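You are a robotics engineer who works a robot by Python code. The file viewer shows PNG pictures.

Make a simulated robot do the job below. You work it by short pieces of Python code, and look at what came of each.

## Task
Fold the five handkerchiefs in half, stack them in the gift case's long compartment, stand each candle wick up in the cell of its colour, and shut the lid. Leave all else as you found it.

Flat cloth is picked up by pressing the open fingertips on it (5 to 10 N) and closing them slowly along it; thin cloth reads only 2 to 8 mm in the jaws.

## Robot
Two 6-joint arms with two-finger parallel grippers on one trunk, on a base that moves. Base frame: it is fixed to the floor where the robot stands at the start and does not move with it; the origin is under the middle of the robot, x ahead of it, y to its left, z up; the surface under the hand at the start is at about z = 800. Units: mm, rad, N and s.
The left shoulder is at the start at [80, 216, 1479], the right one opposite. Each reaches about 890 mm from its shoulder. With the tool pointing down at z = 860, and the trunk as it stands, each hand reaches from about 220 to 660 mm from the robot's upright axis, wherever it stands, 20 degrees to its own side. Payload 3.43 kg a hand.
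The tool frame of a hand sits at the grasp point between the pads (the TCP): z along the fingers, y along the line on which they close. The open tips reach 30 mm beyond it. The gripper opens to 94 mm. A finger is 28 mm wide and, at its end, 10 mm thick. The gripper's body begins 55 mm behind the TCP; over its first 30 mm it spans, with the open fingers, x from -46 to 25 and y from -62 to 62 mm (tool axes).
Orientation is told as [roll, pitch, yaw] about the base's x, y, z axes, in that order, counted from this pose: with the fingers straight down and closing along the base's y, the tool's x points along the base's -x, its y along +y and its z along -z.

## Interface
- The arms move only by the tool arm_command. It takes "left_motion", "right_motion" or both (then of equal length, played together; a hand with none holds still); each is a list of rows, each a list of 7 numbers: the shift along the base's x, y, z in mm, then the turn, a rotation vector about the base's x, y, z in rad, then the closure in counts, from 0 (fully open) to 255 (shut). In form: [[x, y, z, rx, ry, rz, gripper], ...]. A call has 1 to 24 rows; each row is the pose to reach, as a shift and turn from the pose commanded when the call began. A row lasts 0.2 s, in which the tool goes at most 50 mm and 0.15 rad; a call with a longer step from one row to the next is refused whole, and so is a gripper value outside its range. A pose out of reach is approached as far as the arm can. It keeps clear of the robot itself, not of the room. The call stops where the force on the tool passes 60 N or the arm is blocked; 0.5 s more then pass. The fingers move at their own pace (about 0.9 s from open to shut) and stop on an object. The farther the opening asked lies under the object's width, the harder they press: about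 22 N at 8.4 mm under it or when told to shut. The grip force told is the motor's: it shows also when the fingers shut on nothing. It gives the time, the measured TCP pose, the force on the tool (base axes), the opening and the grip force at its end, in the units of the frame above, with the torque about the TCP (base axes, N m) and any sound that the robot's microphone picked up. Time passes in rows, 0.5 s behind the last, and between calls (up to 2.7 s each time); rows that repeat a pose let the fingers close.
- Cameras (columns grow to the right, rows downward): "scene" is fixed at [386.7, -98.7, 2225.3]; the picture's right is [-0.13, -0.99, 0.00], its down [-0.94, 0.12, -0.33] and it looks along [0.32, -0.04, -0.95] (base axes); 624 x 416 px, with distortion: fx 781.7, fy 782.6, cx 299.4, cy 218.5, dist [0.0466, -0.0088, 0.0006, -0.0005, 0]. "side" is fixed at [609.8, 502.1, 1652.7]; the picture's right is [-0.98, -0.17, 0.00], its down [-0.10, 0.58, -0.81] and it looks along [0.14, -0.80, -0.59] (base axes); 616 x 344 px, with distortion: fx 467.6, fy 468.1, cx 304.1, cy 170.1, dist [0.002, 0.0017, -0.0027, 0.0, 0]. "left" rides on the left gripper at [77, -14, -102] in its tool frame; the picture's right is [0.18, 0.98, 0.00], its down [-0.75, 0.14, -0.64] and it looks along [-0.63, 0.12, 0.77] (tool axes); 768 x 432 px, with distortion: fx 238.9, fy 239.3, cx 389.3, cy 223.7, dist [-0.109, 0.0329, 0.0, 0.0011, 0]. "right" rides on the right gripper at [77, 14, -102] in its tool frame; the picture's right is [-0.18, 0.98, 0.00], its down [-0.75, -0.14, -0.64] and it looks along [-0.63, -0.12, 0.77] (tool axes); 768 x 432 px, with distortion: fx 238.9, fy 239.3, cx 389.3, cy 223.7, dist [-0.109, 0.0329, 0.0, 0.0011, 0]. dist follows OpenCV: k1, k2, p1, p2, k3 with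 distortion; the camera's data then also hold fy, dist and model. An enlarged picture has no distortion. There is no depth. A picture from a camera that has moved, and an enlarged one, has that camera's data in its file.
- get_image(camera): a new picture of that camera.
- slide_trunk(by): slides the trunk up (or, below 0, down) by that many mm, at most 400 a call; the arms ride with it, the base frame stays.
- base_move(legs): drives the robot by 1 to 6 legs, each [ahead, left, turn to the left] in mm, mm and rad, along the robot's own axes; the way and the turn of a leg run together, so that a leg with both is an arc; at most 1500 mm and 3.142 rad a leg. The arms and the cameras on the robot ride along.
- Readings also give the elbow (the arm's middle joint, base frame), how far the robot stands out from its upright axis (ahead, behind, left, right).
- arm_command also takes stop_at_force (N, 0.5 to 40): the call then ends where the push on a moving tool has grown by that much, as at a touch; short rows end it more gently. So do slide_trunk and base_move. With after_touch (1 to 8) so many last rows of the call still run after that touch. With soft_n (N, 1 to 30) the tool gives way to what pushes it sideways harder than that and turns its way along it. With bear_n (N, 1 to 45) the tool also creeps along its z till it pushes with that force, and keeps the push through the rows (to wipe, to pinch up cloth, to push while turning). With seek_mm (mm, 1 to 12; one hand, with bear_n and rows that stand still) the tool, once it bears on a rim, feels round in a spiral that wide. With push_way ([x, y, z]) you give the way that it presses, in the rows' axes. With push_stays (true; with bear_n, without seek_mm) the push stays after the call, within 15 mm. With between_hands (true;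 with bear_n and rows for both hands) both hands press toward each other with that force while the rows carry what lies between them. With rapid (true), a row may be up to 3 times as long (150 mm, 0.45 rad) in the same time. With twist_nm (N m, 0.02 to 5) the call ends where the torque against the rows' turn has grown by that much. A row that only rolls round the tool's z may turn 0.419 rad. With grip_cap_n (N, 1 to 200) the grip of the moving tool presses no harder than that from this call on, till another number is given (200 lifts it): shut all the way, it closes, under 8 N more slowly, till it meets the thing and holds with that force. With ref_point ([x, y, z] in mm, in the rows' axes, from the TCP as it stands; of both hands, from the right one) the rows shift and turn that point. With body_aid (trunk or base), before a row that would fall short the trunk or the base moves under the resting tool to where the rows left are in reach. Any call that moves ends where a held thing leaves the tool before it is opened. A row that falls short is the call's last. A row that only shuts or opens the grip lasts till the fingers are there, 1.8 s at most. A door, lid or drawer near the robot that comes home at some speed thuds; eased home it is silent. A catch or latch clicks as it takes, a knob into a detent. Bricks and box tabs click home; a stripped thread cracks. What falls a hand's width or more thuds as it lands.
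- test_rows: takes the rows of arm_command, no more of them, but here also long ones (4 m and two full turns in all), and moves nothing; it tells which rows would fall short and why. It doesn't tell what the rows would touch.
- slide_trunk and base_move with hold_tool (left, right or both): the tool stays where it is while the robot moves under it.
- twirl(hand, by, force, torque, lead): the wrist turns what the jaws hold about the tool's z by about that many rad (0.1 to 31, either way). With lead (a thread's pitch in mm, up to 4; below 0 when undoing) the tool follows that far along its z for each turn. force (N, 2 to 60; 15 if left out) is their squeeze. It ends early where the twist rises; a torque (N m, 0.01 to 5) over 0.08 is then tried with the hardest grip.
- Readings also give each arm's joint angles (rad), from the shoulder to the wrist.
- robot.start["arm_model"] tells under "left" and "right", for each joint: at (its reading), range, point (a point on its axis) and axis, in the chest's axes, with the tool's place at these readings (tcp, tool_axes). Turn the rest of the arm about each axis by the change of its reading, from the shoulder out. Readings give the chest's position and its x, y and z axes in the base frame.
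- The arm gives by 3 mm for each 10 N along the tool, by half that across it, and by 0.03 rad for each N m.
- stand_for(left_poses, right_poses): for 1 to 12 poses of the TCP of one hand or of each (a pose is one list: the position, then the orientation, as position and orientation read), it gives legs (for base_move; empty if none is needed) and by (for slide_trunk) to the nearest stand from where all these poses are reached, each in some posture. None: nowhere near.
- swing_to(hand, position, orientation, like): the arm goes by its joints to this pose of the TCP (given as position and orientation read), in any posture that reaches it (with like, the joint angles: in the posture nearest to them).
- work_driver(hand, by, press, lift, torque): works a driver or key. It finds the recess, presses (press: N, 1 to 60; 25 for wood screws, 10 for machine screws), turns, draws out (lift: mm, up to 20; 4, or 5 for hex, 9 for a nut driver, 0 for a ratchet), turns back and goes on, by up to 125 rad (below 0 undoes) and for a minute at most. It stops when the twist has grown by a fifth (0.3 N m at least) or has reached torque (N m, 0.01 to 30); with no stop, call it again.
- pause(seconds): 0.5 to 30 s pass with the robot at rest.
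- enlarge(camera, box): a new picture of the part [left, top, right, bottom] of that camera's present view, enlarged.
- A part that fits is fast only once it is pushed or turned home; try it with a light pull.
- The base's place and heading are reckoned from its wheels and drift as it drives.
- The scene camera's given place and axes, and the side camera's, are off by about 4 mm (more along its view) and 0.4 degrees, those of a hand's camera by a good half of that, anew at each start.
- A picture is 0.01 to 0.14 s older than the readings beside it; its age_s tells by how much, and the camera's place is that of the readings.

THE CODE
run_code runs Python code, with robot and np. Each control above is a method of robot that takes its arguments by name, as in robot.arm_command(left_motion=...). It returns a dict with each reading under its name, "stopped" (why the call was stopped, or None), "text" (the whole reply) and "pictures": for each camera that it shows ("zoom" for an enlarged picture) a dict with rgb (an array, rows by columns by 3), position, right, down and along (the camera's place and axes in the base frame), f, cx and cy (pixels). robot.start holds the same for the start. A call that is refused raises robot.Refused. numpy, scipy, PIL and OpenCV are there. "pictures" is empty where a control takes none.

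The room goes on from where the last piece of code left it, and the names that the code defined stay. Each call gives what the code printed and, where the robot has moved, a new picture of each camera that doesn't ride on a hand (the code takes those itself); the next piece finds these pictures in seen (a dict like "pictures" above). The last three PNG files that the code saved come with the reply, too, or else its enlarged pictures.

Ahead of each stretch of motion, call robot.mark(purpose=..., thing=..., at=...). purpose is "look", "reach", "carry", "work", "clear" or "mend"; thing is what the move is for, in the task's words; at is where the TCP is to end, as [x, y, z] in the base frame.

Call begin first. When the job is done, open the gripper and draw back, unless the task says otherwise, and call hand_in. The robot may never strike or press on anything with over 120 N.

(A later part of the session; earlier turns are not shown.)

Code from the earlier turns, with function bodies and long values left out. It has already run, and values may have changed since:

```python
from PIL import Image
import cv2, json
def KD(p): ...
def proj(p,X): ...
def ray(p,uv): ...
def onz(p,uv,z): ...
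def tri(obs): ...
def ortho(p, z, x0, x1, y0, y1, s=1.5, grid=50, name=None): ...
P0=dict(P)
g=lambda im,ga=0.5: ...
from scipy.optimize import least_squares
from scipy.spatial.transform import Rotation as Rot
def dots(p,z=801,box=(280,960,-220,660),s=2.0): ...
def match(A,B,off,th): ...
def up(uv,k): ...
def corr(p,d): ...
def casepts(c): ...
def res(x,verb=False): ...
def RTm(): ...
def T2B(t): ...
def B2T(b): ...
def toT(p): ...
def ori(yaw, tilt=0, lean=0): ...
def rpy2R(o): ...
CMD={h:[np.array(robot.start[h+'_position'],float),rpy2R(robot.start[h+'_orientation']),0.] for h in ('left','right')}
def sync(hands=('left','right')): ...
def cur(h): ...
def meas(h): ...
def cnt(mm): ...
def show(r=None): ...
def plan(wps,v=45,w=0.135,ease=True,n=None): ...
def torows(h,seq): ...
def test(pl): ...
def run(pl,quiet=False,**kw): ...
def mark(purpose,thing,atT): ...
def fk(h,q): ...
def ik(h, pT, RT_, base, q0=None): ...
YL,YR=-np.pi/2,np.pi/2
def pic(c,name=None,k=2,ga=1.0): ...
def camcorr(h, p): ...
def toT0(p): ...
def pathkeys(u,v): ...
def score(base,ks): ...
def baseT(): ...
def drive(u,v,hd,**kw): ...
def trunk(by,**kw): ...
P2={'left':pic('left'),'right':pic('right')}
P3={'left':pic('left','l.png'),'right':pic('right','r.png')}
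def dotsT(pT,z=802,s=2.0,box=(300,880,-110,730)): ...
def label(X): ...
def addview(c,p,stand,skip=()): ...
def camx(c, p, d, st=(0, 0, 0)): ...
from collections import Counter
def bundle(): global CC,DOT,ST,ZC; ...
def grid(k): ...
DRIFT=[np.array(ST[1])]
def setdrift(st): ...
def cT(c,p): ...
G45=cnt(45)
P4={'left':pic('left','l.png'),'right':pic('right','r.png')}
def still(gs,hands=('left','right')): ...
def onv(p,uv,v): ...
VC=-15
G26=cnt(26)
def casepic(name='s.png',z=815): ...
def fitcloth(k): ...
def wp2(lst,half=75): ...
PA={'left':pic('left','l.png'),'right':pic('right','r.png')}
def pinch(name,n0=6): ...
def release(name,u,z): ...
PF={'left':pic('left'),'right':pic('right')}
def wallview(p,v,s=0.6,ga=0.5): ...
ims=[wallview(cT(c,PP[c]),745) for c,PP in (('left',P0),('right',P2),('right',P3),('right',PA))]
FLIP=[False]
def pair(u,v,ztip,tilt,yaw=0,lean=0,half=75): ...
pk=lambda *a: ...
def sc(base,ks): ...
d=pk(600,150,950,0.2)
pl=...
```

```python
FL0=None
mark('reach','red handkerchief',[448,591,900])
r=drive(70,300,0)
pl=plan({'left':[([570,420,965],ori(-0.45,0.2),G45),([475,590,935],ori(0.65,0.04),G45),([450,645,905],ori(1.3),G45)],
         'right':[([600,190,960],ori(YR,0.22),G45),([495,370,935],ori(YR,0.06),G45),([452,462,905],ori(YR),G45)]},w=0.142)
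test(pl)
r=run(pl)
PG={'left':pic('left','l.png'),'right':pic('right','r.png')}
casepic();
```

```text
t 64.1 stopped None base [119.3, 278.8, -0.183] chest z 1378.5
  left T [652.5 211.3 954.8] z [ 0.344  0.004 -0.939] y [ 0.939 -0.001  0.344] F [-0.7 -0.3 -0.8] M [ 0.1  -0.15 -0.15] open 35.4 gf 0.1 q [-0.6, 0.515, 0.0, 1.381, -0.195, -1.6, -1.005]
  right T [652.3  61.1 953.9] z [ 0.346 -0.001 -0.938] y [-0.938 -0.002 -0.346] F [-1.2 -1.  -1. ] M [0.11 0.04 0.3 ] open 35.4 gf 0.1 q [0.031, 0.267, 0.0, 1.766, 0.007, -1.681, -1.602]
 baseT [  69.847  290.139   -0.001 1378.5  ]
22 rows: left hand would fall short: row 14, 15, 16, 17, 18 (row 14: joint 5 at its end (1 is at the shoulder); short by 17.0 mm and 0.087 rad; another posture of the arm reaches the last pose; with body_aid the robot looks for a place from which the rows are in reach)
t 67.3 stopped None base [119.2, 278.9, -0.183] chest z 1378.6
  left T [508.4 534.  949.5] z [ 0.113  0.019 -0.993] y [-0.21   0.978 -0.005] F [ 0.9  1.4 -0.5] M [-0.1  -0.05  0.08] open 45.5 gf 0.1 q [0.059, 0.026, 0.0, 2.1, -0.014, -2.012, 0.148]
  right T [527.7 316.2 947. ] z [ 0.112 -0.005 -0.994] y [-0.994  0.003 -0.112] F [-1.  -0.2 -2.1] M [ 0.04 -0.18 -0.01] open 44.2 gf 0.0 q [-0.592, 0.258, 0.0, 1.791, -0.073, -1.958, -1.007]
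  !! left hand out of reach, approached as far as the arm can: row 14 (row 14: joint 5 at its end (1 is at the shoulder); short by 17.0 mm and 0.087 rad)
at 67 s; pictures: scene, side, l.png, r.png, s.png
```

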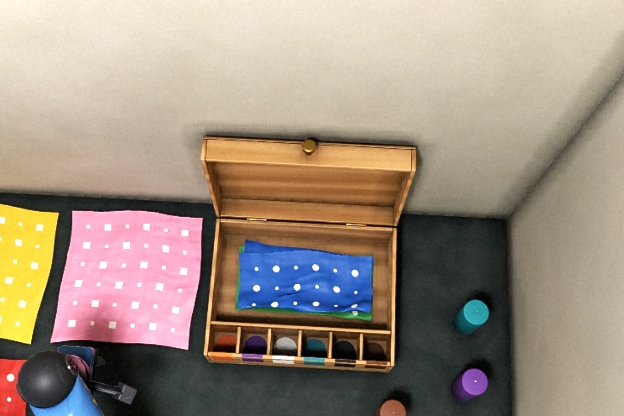

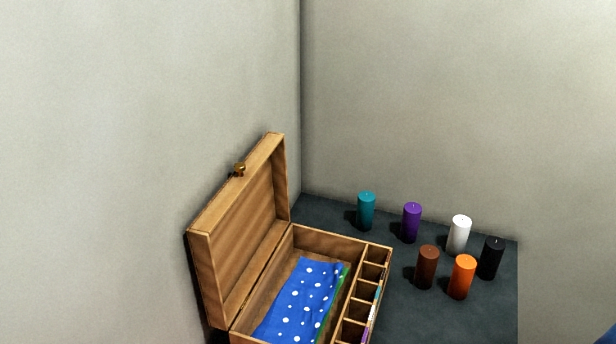

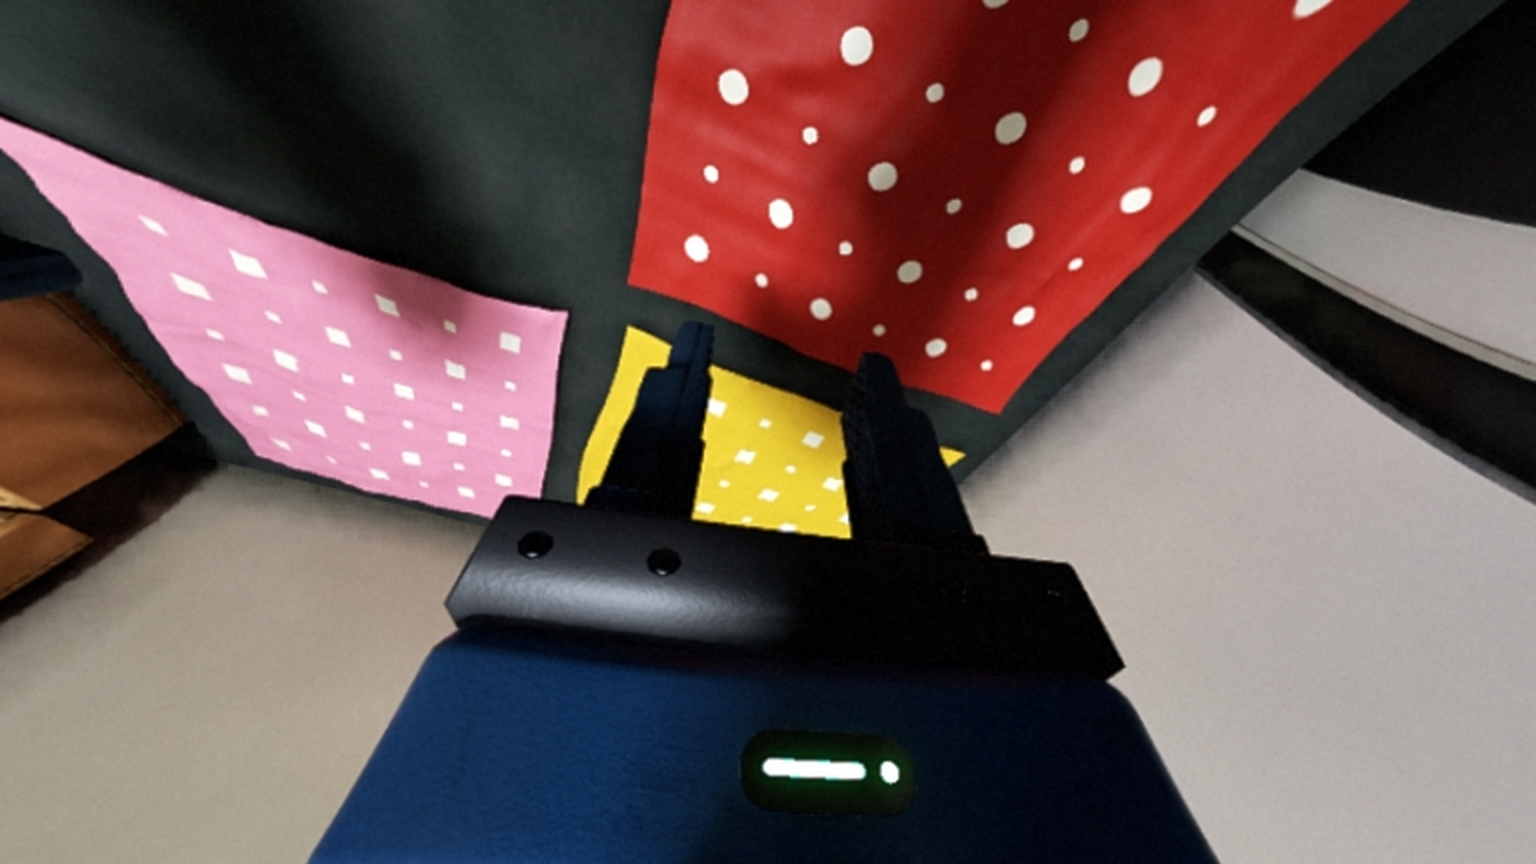

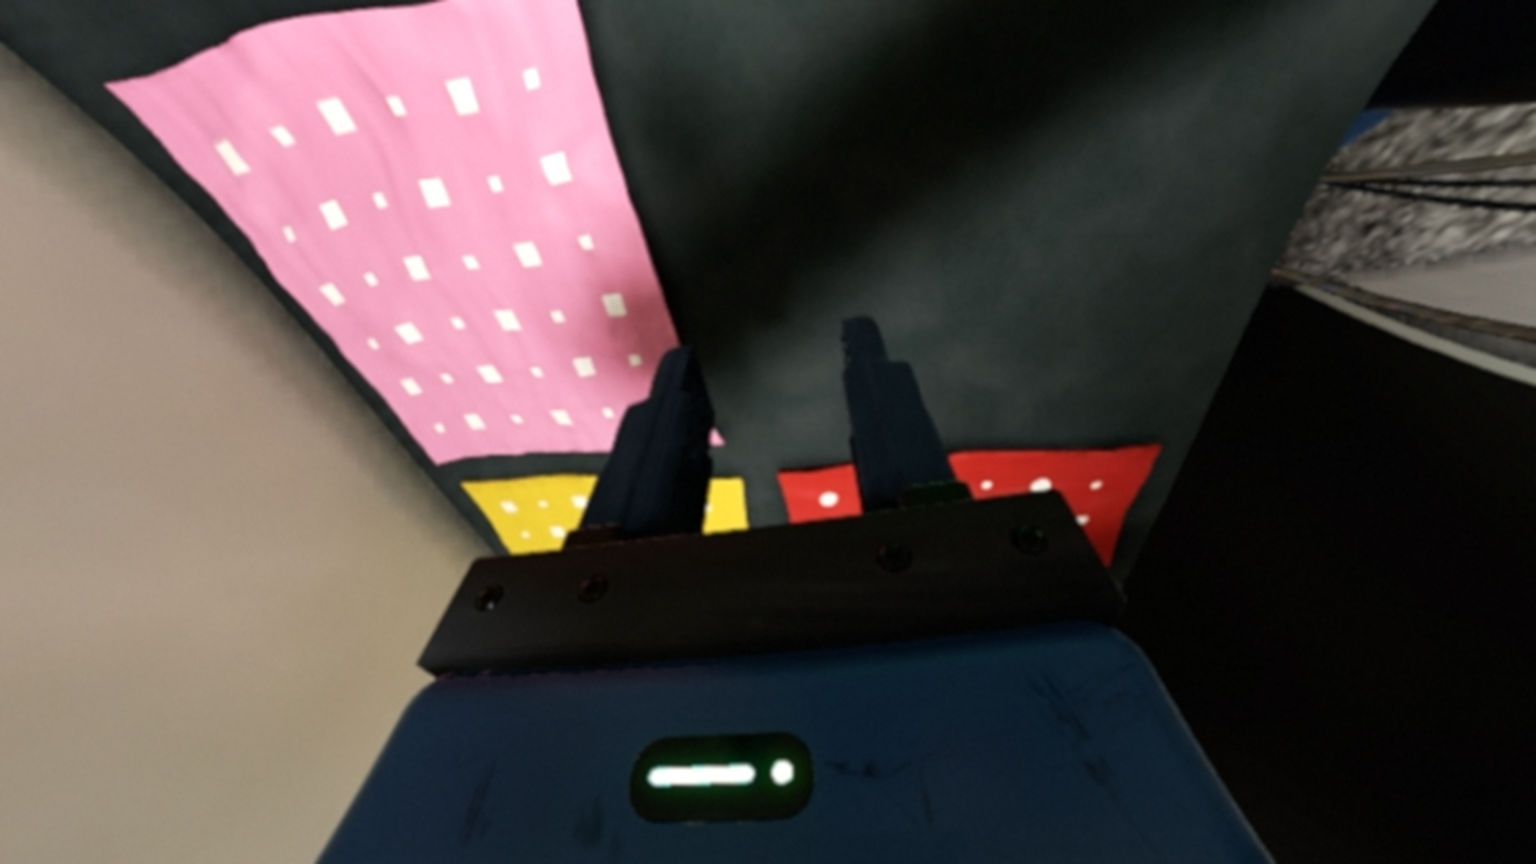

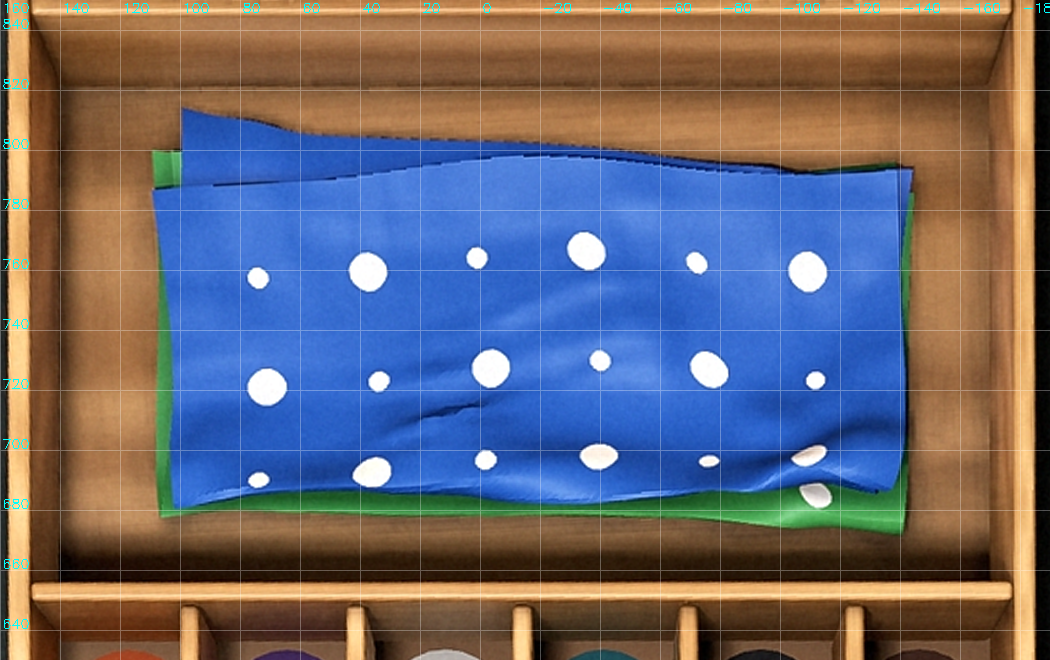

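```python
sync()
for h in CMD: CMD[h][2]=G45
def register(PP,skip=(),verbose=True):
    ob=[]
    for c in ('left','right'):
        if c not in PP: continue
        pT=cT(c,PP[c])
        for X in dotsT(pT,z=ZC):
            l=label(X)
            if l and l[0] not in skip and l in DOT: ob.append((c,proj(pT,X),DOT[l]))
    def f(st):
        Q={c:camx(c,PP[c],CC[c],st) for c in PP if c in ('left','right')}
        r=[]
        for c,uv,D in ob:
            X=onz(Q[c],uv,ZC); w=1/(0.5+0.8*np.linalg.norm((X-Q[c]['position'])[:2])/(Q[c]['position'][2]-ZC)); r+=list((X[:2]-D)*w)
        return np.r_[r,(st[0]-DRIFT[0][0])/0.01]
    s=least_squares(f,DRIFT[0],loss='soft_l1',x_scale=[0.002,1,1])
    print('n',Counter(o[0] for o in ob),'drift',s.x,'rms',np.sqrt(np.mean(s.fun**2)).round(2)); setdrift(s.x)
register(PG,skip=('green','blue'))
show()
z=robot.enlarge(camera='side',box=[235,235,395,344])
def reach_ok(r): return 'every row is in reach' in r['text']
```

```text
n Counter({'left': 61, 'right': 37}) drift [-0.002  2.052  4.021] rms 1.27
t 67.3 stopped None base [119.2, 278.9, -0.183] chest z 1378.6
  left T [510.2 536.6 949.5] z [ 0.113  0.019 -0.993] y [-0.208  0.978 -0.005] F [ 0.9  1.4 -0.5] M [-0.1  -0.05  0.08] open 45.5 gf 0.1 q [0.059, 0.026, 0.0, 2.1, -0.014, -2.012, 0.148]
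  right T [529.  318.7 947. ] z [ 0.112 -0.006 -0.994] y [-0.994  0.005 -0.112] F [-1.  -0.2 -2.1] M [ 0.04 -0.18 -0.01] open 44.2 gf 0.0 q [-0.592, 0.258, 0.0, 1.791, -0.073, -1.958, -1.007]
  !! left hand out of reach, approached as far as the arm can: row 14 (row 14: joint 5 at its end (1 is at the shoulder); short by 17.0 mm and 0.087 rad)
at 67 s; pictures: 104_zoom.png
```

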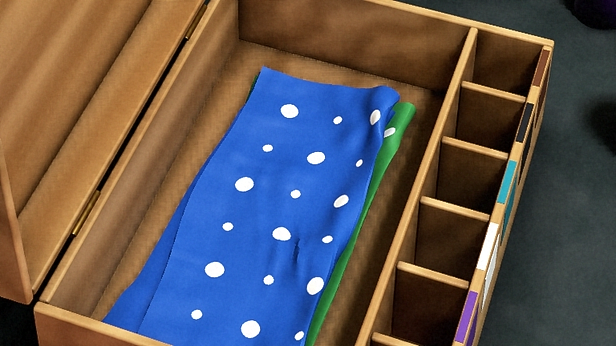

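```python
HF=82; G42=cnt(43)
d1=pair(445.5,591,825,0,half=HF); d2=pair(445.5,591,806,0,half=HF)
pl=plan({'left':[([482,588,908],ori(0.75,0.06),G42),([452,645,875],ori(1.32),G42),(*d1['left'],G42),(*d2['left'],G42)],
         'right':[([490,385,915],ori(YR,0.06),G42),([452,468,878],ori(YR),G42),(*d1['right'],G42),(*d2['right'],G42)]},v=[40,40,25,14])
t=test(pl)
if reach_ok(t):
    mark('reach','red handkerchief',[445.5,591,832])
    r=run(pl)
    PH={'left':pic('left','l.png',ga=0.7),'right':pic('right','r.png',ga=0.7)}
```

```text
15 rows: every row is in reach
t 70.9 stopped None base [119.3, 278.9, -0.183] chest z 1378.6
  left T [445.9 672.8 835.6] z [-0.005 -0.003 -1.   ] y [-1.     0.001  0.005] F [-1.1  0.1  0. ] M [ 0.03 -0.31 -0.1 ] open 42.4 gf 0.0 q [0.499, -0.056, 0.0, 1.824, 0.002, -1.775, 1.073]
  right T [445.7 508.5 836. ] z [-0.007 -0.    -1.   ] y [-1.    -0.002  0.007] F [-1.3  0.4 -1.4] M [-0.02 -0.04  0.15] open 44.2 gf 0.0 q [-0.965, 0.483, 0.0, 1.098, 0.005, -1.585, -0.611]
at 71 s; pictures: scene, side, l.png, r.png
```

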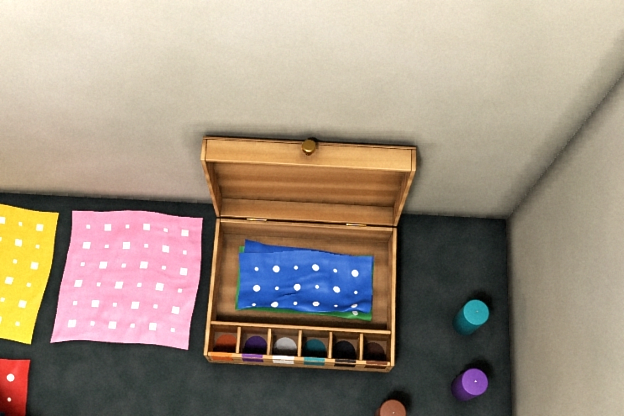

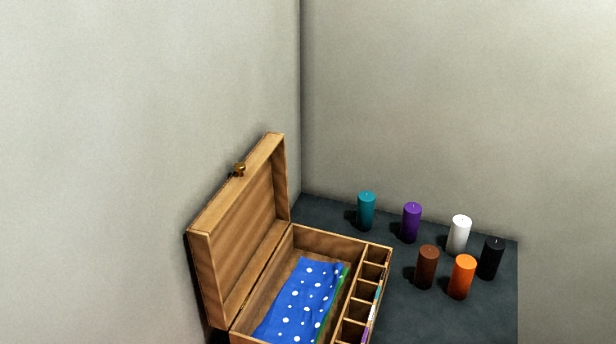

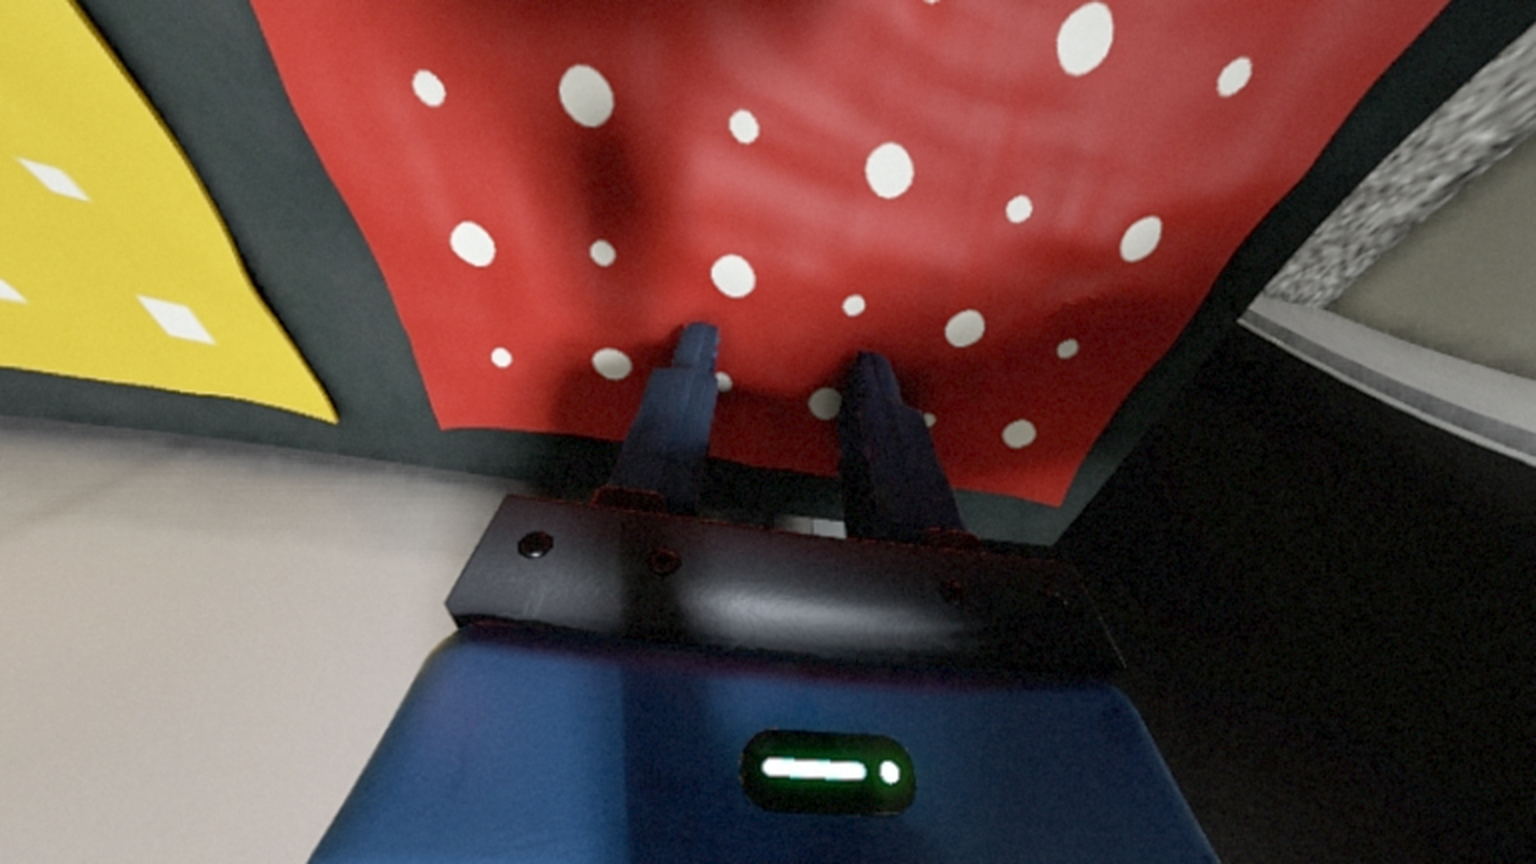

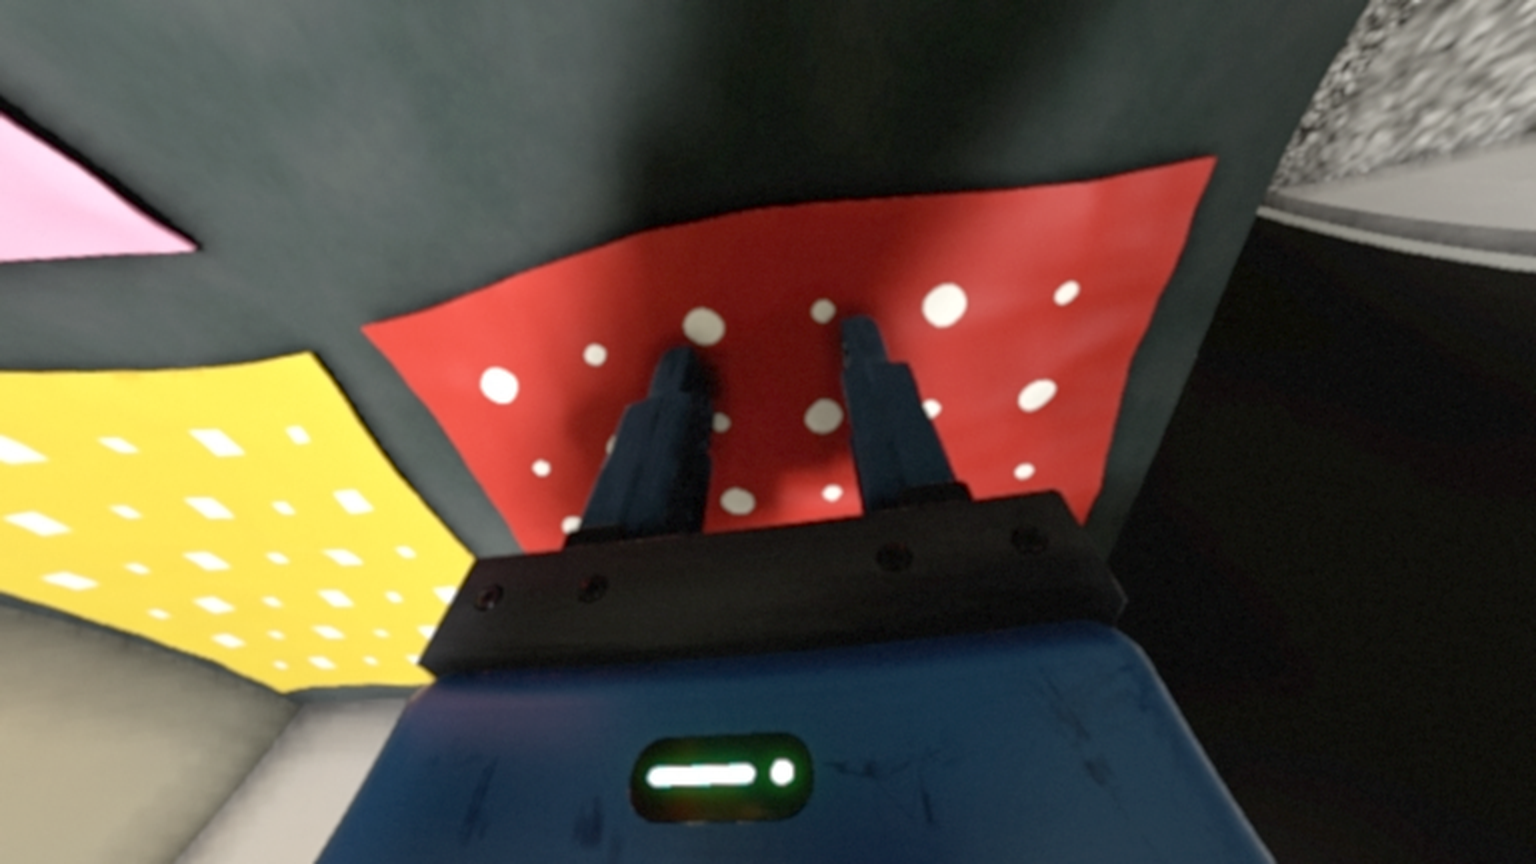

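```python
print([onz(cT('left',PH['left']),up(uv,2),802.5).round(1) for uv in [(440,430),(1060,506)]],[onz(cT('right',PH['right']),up(uv,2),802.5).round(1) for uv in [(360,327),(1217,156)]])
def pinch(name,n0=7,F=9.3,hands=('left','right'),g0=None):
    c=sum(cur(h)[0] for h in hands)/len(hands)
    mark('work',name+' handkerchief',[c[0],c[1],831])
    gs=[g0 or G42]*n0+[cnt(w) for w in (37,31,24,17,10)]+[255,255]
    pl={}
    for h in hands:
        p,R,_=cur(h); zm=meas(h)[1][:,2]
        Rc=Rot.from_rotvec(np.cross(zm,[0,0,-1.])).as_matrix()@R   # take out the measured lean
        pl[h]=[(p,Rc,g_) for g_ in gs]
    r=run(pl,bear_n=F)
    for h in hands: CMD[h][0][2]=r[h+'_position'][2]-3.0
    return r
r=pinch('red')
PI={'left':pic('left'),'right':pic('right')}
def pinchview(PP,cu,cv,name='c.png'):
    a=ortho(cT('left',PP['left']),802.5,cu-150,cu+150,cv-20,cv+150,s=3,grid=20); b=ortho(cT('right',PP['right']),802.5,cu-150,cu+150,cv-150,cv+20,s=3,grid=20)
    Image.fromarray(g(np.hstack([a,b]),0.6)).save(name)
pinchview(PI,450,590)
```

```text
[array([567.5, 719.4, 802.5]), array([314. , 716.3, 802.5])] [array([573.4, 469.5, 802.5]), array([320.2, 467.8, 802.5])]
t 80.2 stopped None base [119.3, 278.8, -0.183] chest z 1378.6
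  left T [445.3 672.1 831.2] z [ 0.007  0.005 -1.   ] y [-1.     0.001 -0.007] F [0.  1.1 9.1] M [ 0.01 -0.05 -0.12] open 2.6 gf 4.3 q [0.497, -0.063, 0.0, 1.815, -0.002, -1.745, 1.075]
  right T [445.9 509.6 830.8] z [ 0.003  0.005 -1.   ] y [-1.    -0.004 -0.003] F [-2.6 -0.9 11.4] M [-0.26 -0.09  0.2 ] open 2.6 gf 9.7 q [-0.967, 0.487, 0.0, 1.073, 0.0, -1.555, -0.611]
at 80 s; pictures: scene, side, c.png
```

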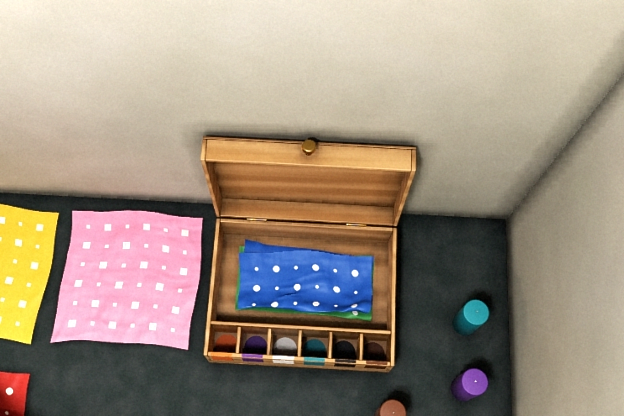

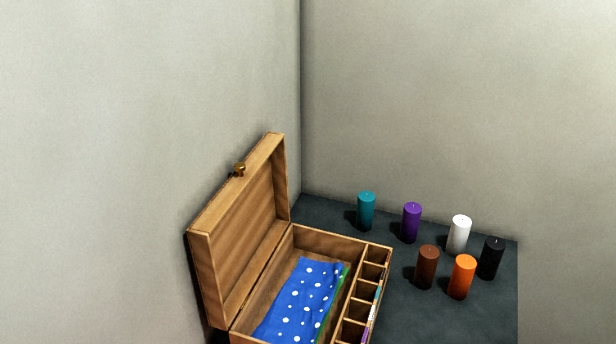

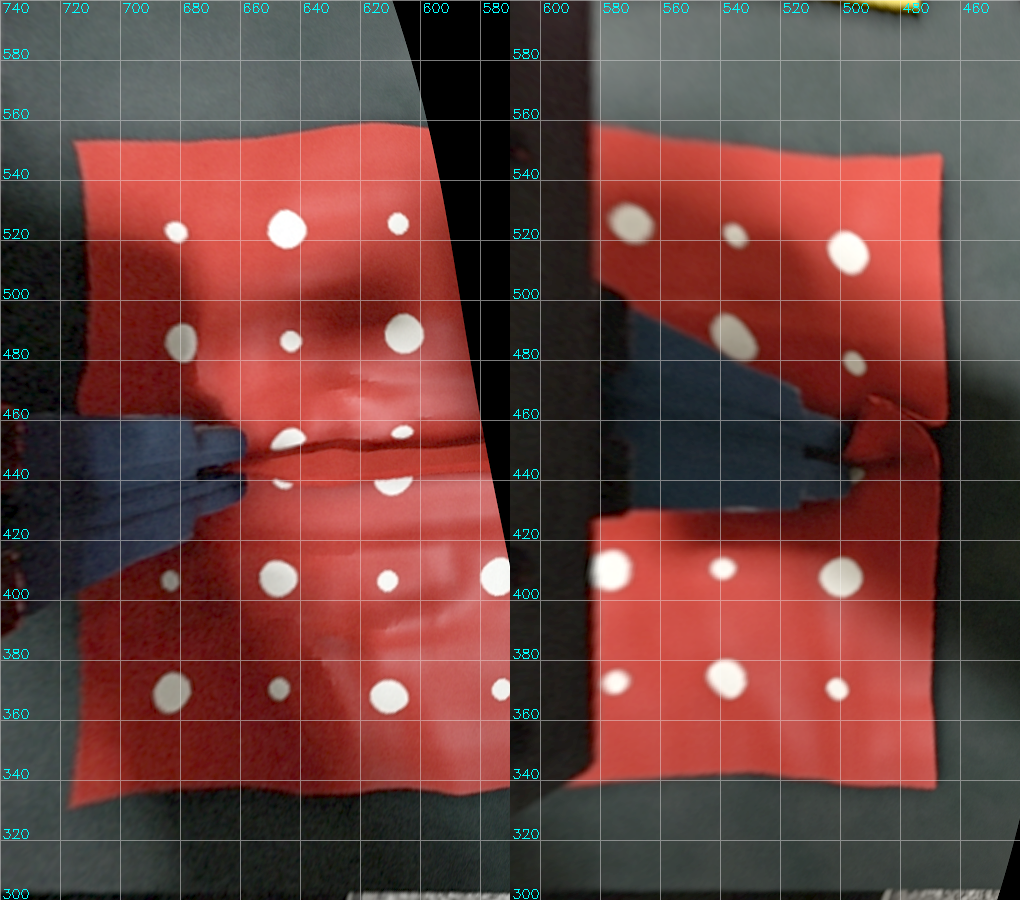

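```python
pl=plan(wp2([(445.5,590,825,0,255),(452,582,905,0.18,255),(490,530,975,0.4,255),(590,340,1020,0.5,255),(670,135,1022,0.5,255)],half=HF),v=[14,26,36,42,42])
t=test(pl)
if reach_ok(t):
    mark('carry','red handkerchief',[793,VC,960])
    r=run(pl)
    r=drive(72,140,0)
    PJ={'left':pic('left','l.png',ga=0.7),'right':pic('right','r.png',ga=0.7)}
```

```text
20 rows: left hand would fall short: row 7 (row 7: the arm would meet the other arm; short by 10.0 mm and 0.035 rad; no clear posture reaches the last pose from here; it does with the base -71.0 mm ahead and 71.0 to the left; with body_aid the robot looks for a place from which the rows are in reach)
right hand would fall short: row 5, 6, 7 (row 5: the arm would meet the robot's body; short by 9.0 mm and 0.017 rad; another posture of the arm reaches the last pose; with body_aid the robot looks for a place from which the rows are in reach)
at 80 s; pictures: scene, side
```

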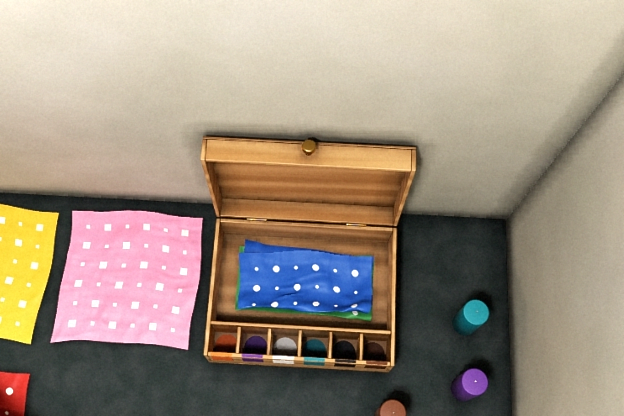

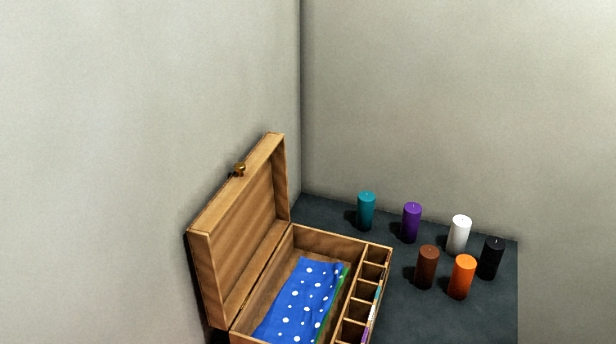

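```python
for lst in ([(447,588,825,0,255),(470,565,895,0.1,255),(525,485,968,0.3,255),(605,325,1020,0.5,255),(670,135,1022,0.5,255)],
            [(449,586,825,0,255),(485,550,895,0.08,255),(545,470,965,0.25,255),(615,320,1020,0.47,255),(670,135,1022,0.5,255)]):
    pl=plan(wp2(lst,half=HF),v=[14,26,36,42,42]); t=test(pl)
    if reach_ok(t): break
if reach_ok(t):
    mark('carry','red handkerchief',[793,VC,960])
    r=run(pl)
    r=drive(72,140,0)
    PJ={'left':pic('left','l.png',ga=0.7),'right':pic('right','r.png',ga=0.7)}
```

```text
19 rows: every row is in reach
t 84.5 stopped None base [119.2, 278.8, -0.183] chest z 1378.6
  left T [ 655.8  215.9 1047. ] z [ 0.476  0.003 -0.879] y [-0.879  0.001 -0.476] F [-2.  -1.6 -0.5] M [ 0.19 -0.34 -0.1 ] open 2.6 gf 3.9 q [-0.63, 0.538, 0.0, 1.607, -0.291, -1.728, 2.096]
  right T [ 655.6   52.3 1045.6] z [ 0.476  0.001 -0.879] y [-0.879 -0.001 -0.476] F [-0.9  1.7 -0.8] M [-0.2  -0.06  0.06] open 2.3 gf 9.7 q [0.07, 0.309, 0.0, 1.981, 0.037, -1.796, -1.628]
t 86.5 stopped None base [92.5, 121.1, -0.179] chest z 1378.6
  left T [ 658.    65.4 1047.8] z [ 0.476  0.    -0.879] y [-0.879 -0.    -0.476] F [-0.8 -0.5  0.2] M [ 0.03 -0.31 -0.11] open 2.6 gf 4.3 q [-0.628, 0.538, 0.0, 1.609, -0.29, -1.728, 2.094]
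  right T [ 657.6  -98.5 1046. ] z [ 0.476 -0.003 -0.879] y [-0.879 -0.004 -0.476] F [-1.6  1.2 -1.9] M [-0.02 -0.17  0.14] open 2.3 gf 9.6 q [0.07, 0.309, 0.0, 1.981, 0.035, -1.794, -1.628]
 baseT [  72.8    147.313   -0.002 1378.6  ]
at 87 s; pictures: scene, side, l.png, r.png
```

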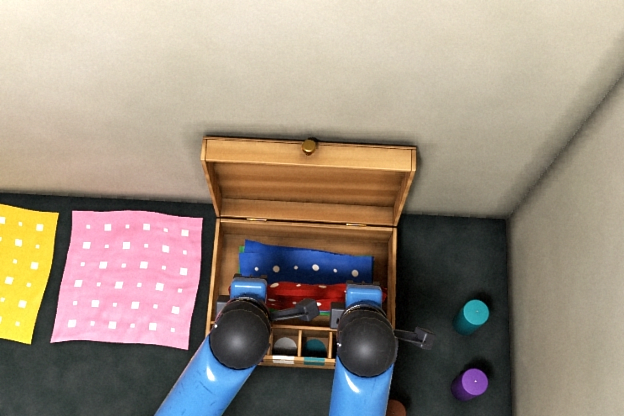

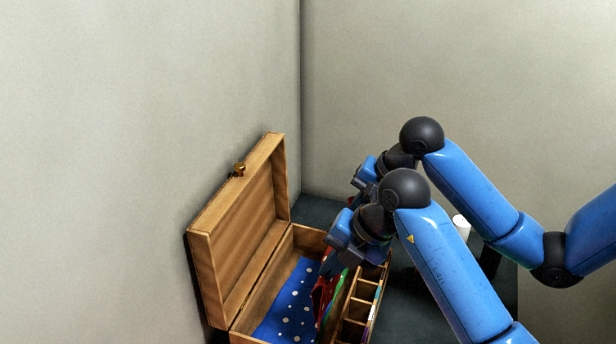

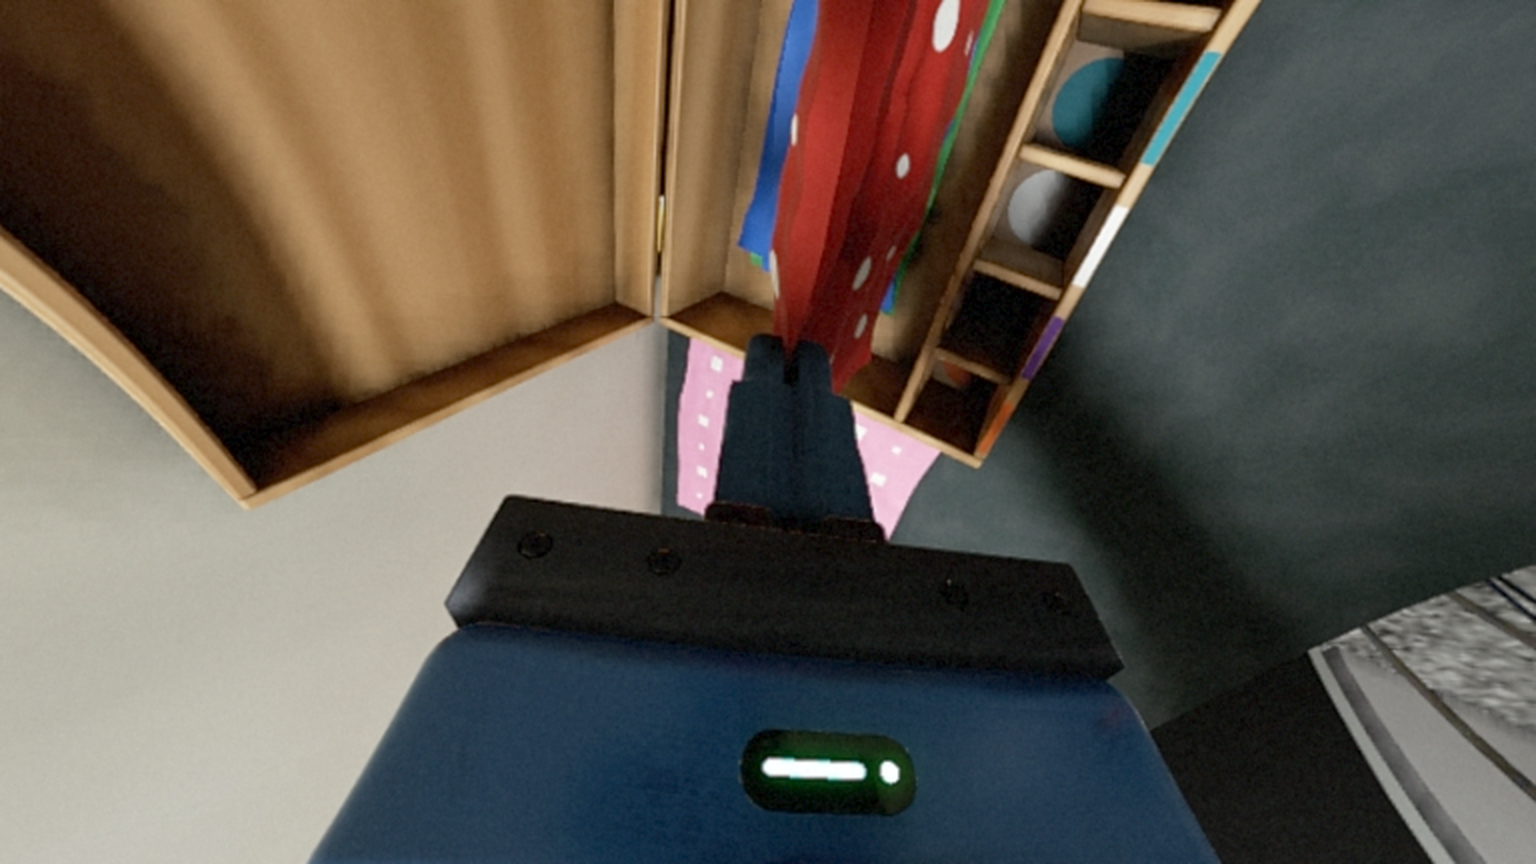

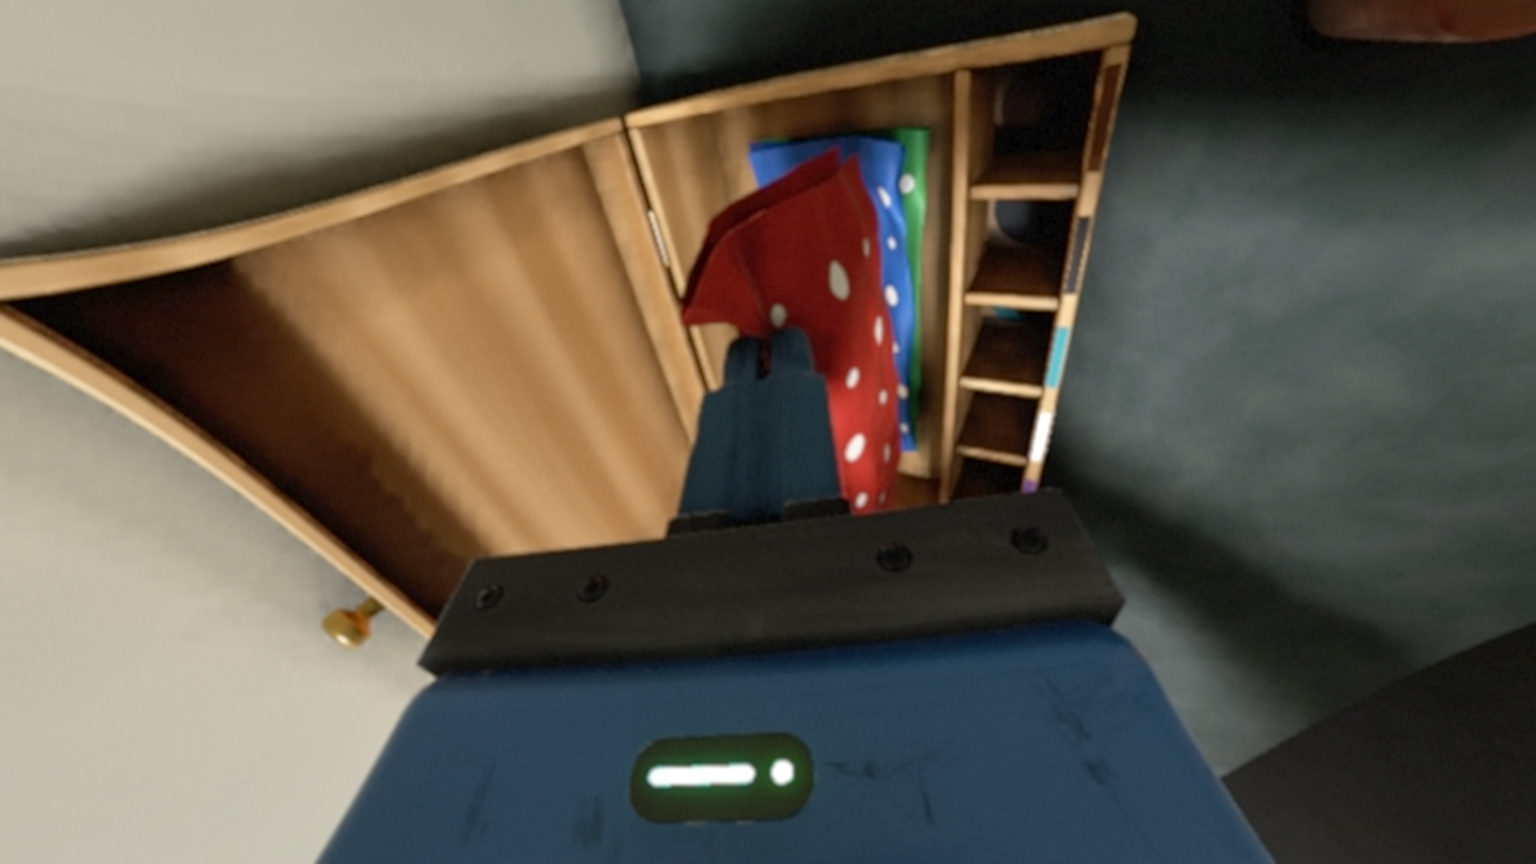

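```python
ZR=881.2
def rimview(p,box=(570,850,-195,165),s=2.5,z=ZR,ga=0.7):
    x0,x1,y0,y1=box
    im=g(ortho(p,z,x0,x1,y0,y1,s=s,grid=0),ga)
    px=lambda u,v:(int(round((y1-v)*s*16)),int(round((x1-u)*s*16)))
    def rect(u0,u1,v0,v1): cv2.rectangle(im,px(u0,v0),px(u1,v1),(0,255,255),1,cv2.LINE_AA,4)
    rect(585.2,832.5,-177.6,148.2); rect(645,825.5,-170.6,141.2)
    for vc in CELLV.values(): rect(591.8,638.6,vc-23.4,vc+23.4)
    return im
CELLV=dict(zip(['orange','purple','white','teal','black','brown'],[-14.7+52.9*(2.5-i) for i in range(6)]))
Image.fromarray(np.hstack([rimview(cT(c,PJ[c])) for c in ('left','right')])).save('a.png')
```

```text
at 87 s; pictures: a.png
```

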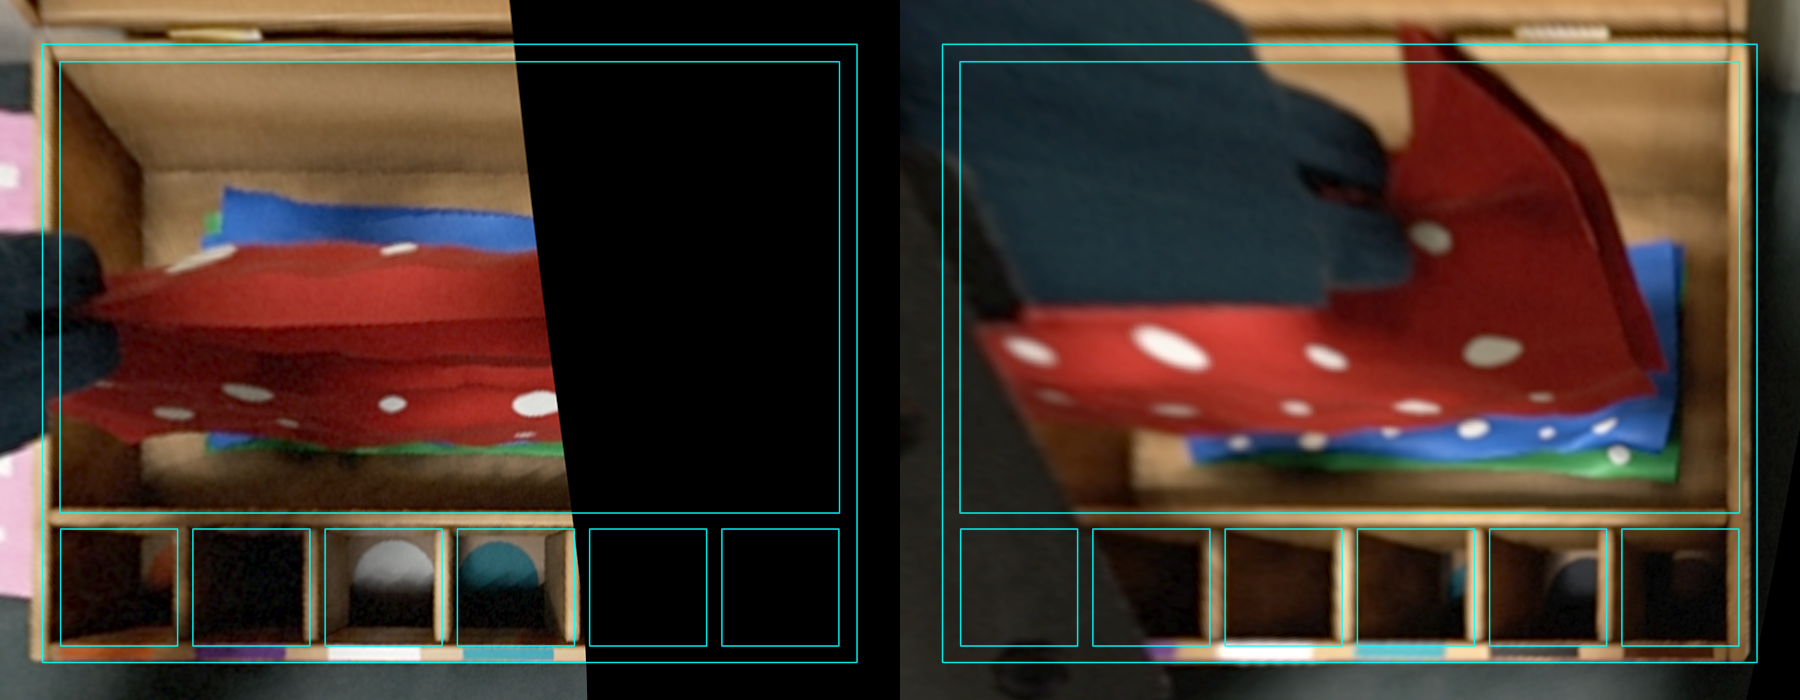

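```python
setdrift([0,0.5,0.0])
def layplan(dz,uf,pre):
    lst=pre+[(807,VC,932+dz,0.5,255),(800,VC,917+dz,0.5,255),(781,VC,902+dz,0.49,255),(752,VC,876+dz,0.45,255),(722,VC,851+dz,0.41,255),(uf,VC,838+dz,0.37,255)]
    return lst
VC=-16
lst=layplan(6,694,[(750,VC,1012,0.5,255),(798,VC,982,0.5,255)])
pl=plan(wp2(lst[:3],half=HF),v=[34,30,20]); t=test(pl)
if reach_ok(t):
    r=run(pl,quiet=True)
    PK0={'left':pic('left'),'right':pic('right')}
    pl=plan(wp2(lst[3:],half=HF),v=14); t=test(pl)
    if reach_ok(t):
        mark('carry','red handkerchief',[683,VC,872])
        r=run(pl)
PK={'left':pic('left','l.png',ga=0.6),'right':pic('right','r.png',ga=0.6)}
casepic(z=822);
```

```text
8 rows: every row is in reach
12 rows: every row is in reach
t 93.0 stopped None base [92.5, 121.1, -0.179] chest z 1378.6
  left T [682.5  63.  871.9] z [ 0.363 -0.    -0.932] y [-0.932  0.001 -0.363] F [-0.5 -0.2 -0.2] M [ 0.13 -0.14 -0.22] open 2.6 gf 3.8 q [-0.567, 0.559, 0.0, 1.042, -0.204, -1.286, 2.164]
  right T [ 682.6 -101.1  871. ] z [ 0.364  0.004 -0.931] y [-0.931  0.004 -0.364] F [-0.7  1.9 -1.2] M [-0.07 -0.01  0.02] open 2.3 gf 9.4 q [0.054, 0.288, 0.0, 1.463, 0.024, -1.379, -1.623]
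at 93 s; pictures: scene, side, l.png, r.png, s.png
```

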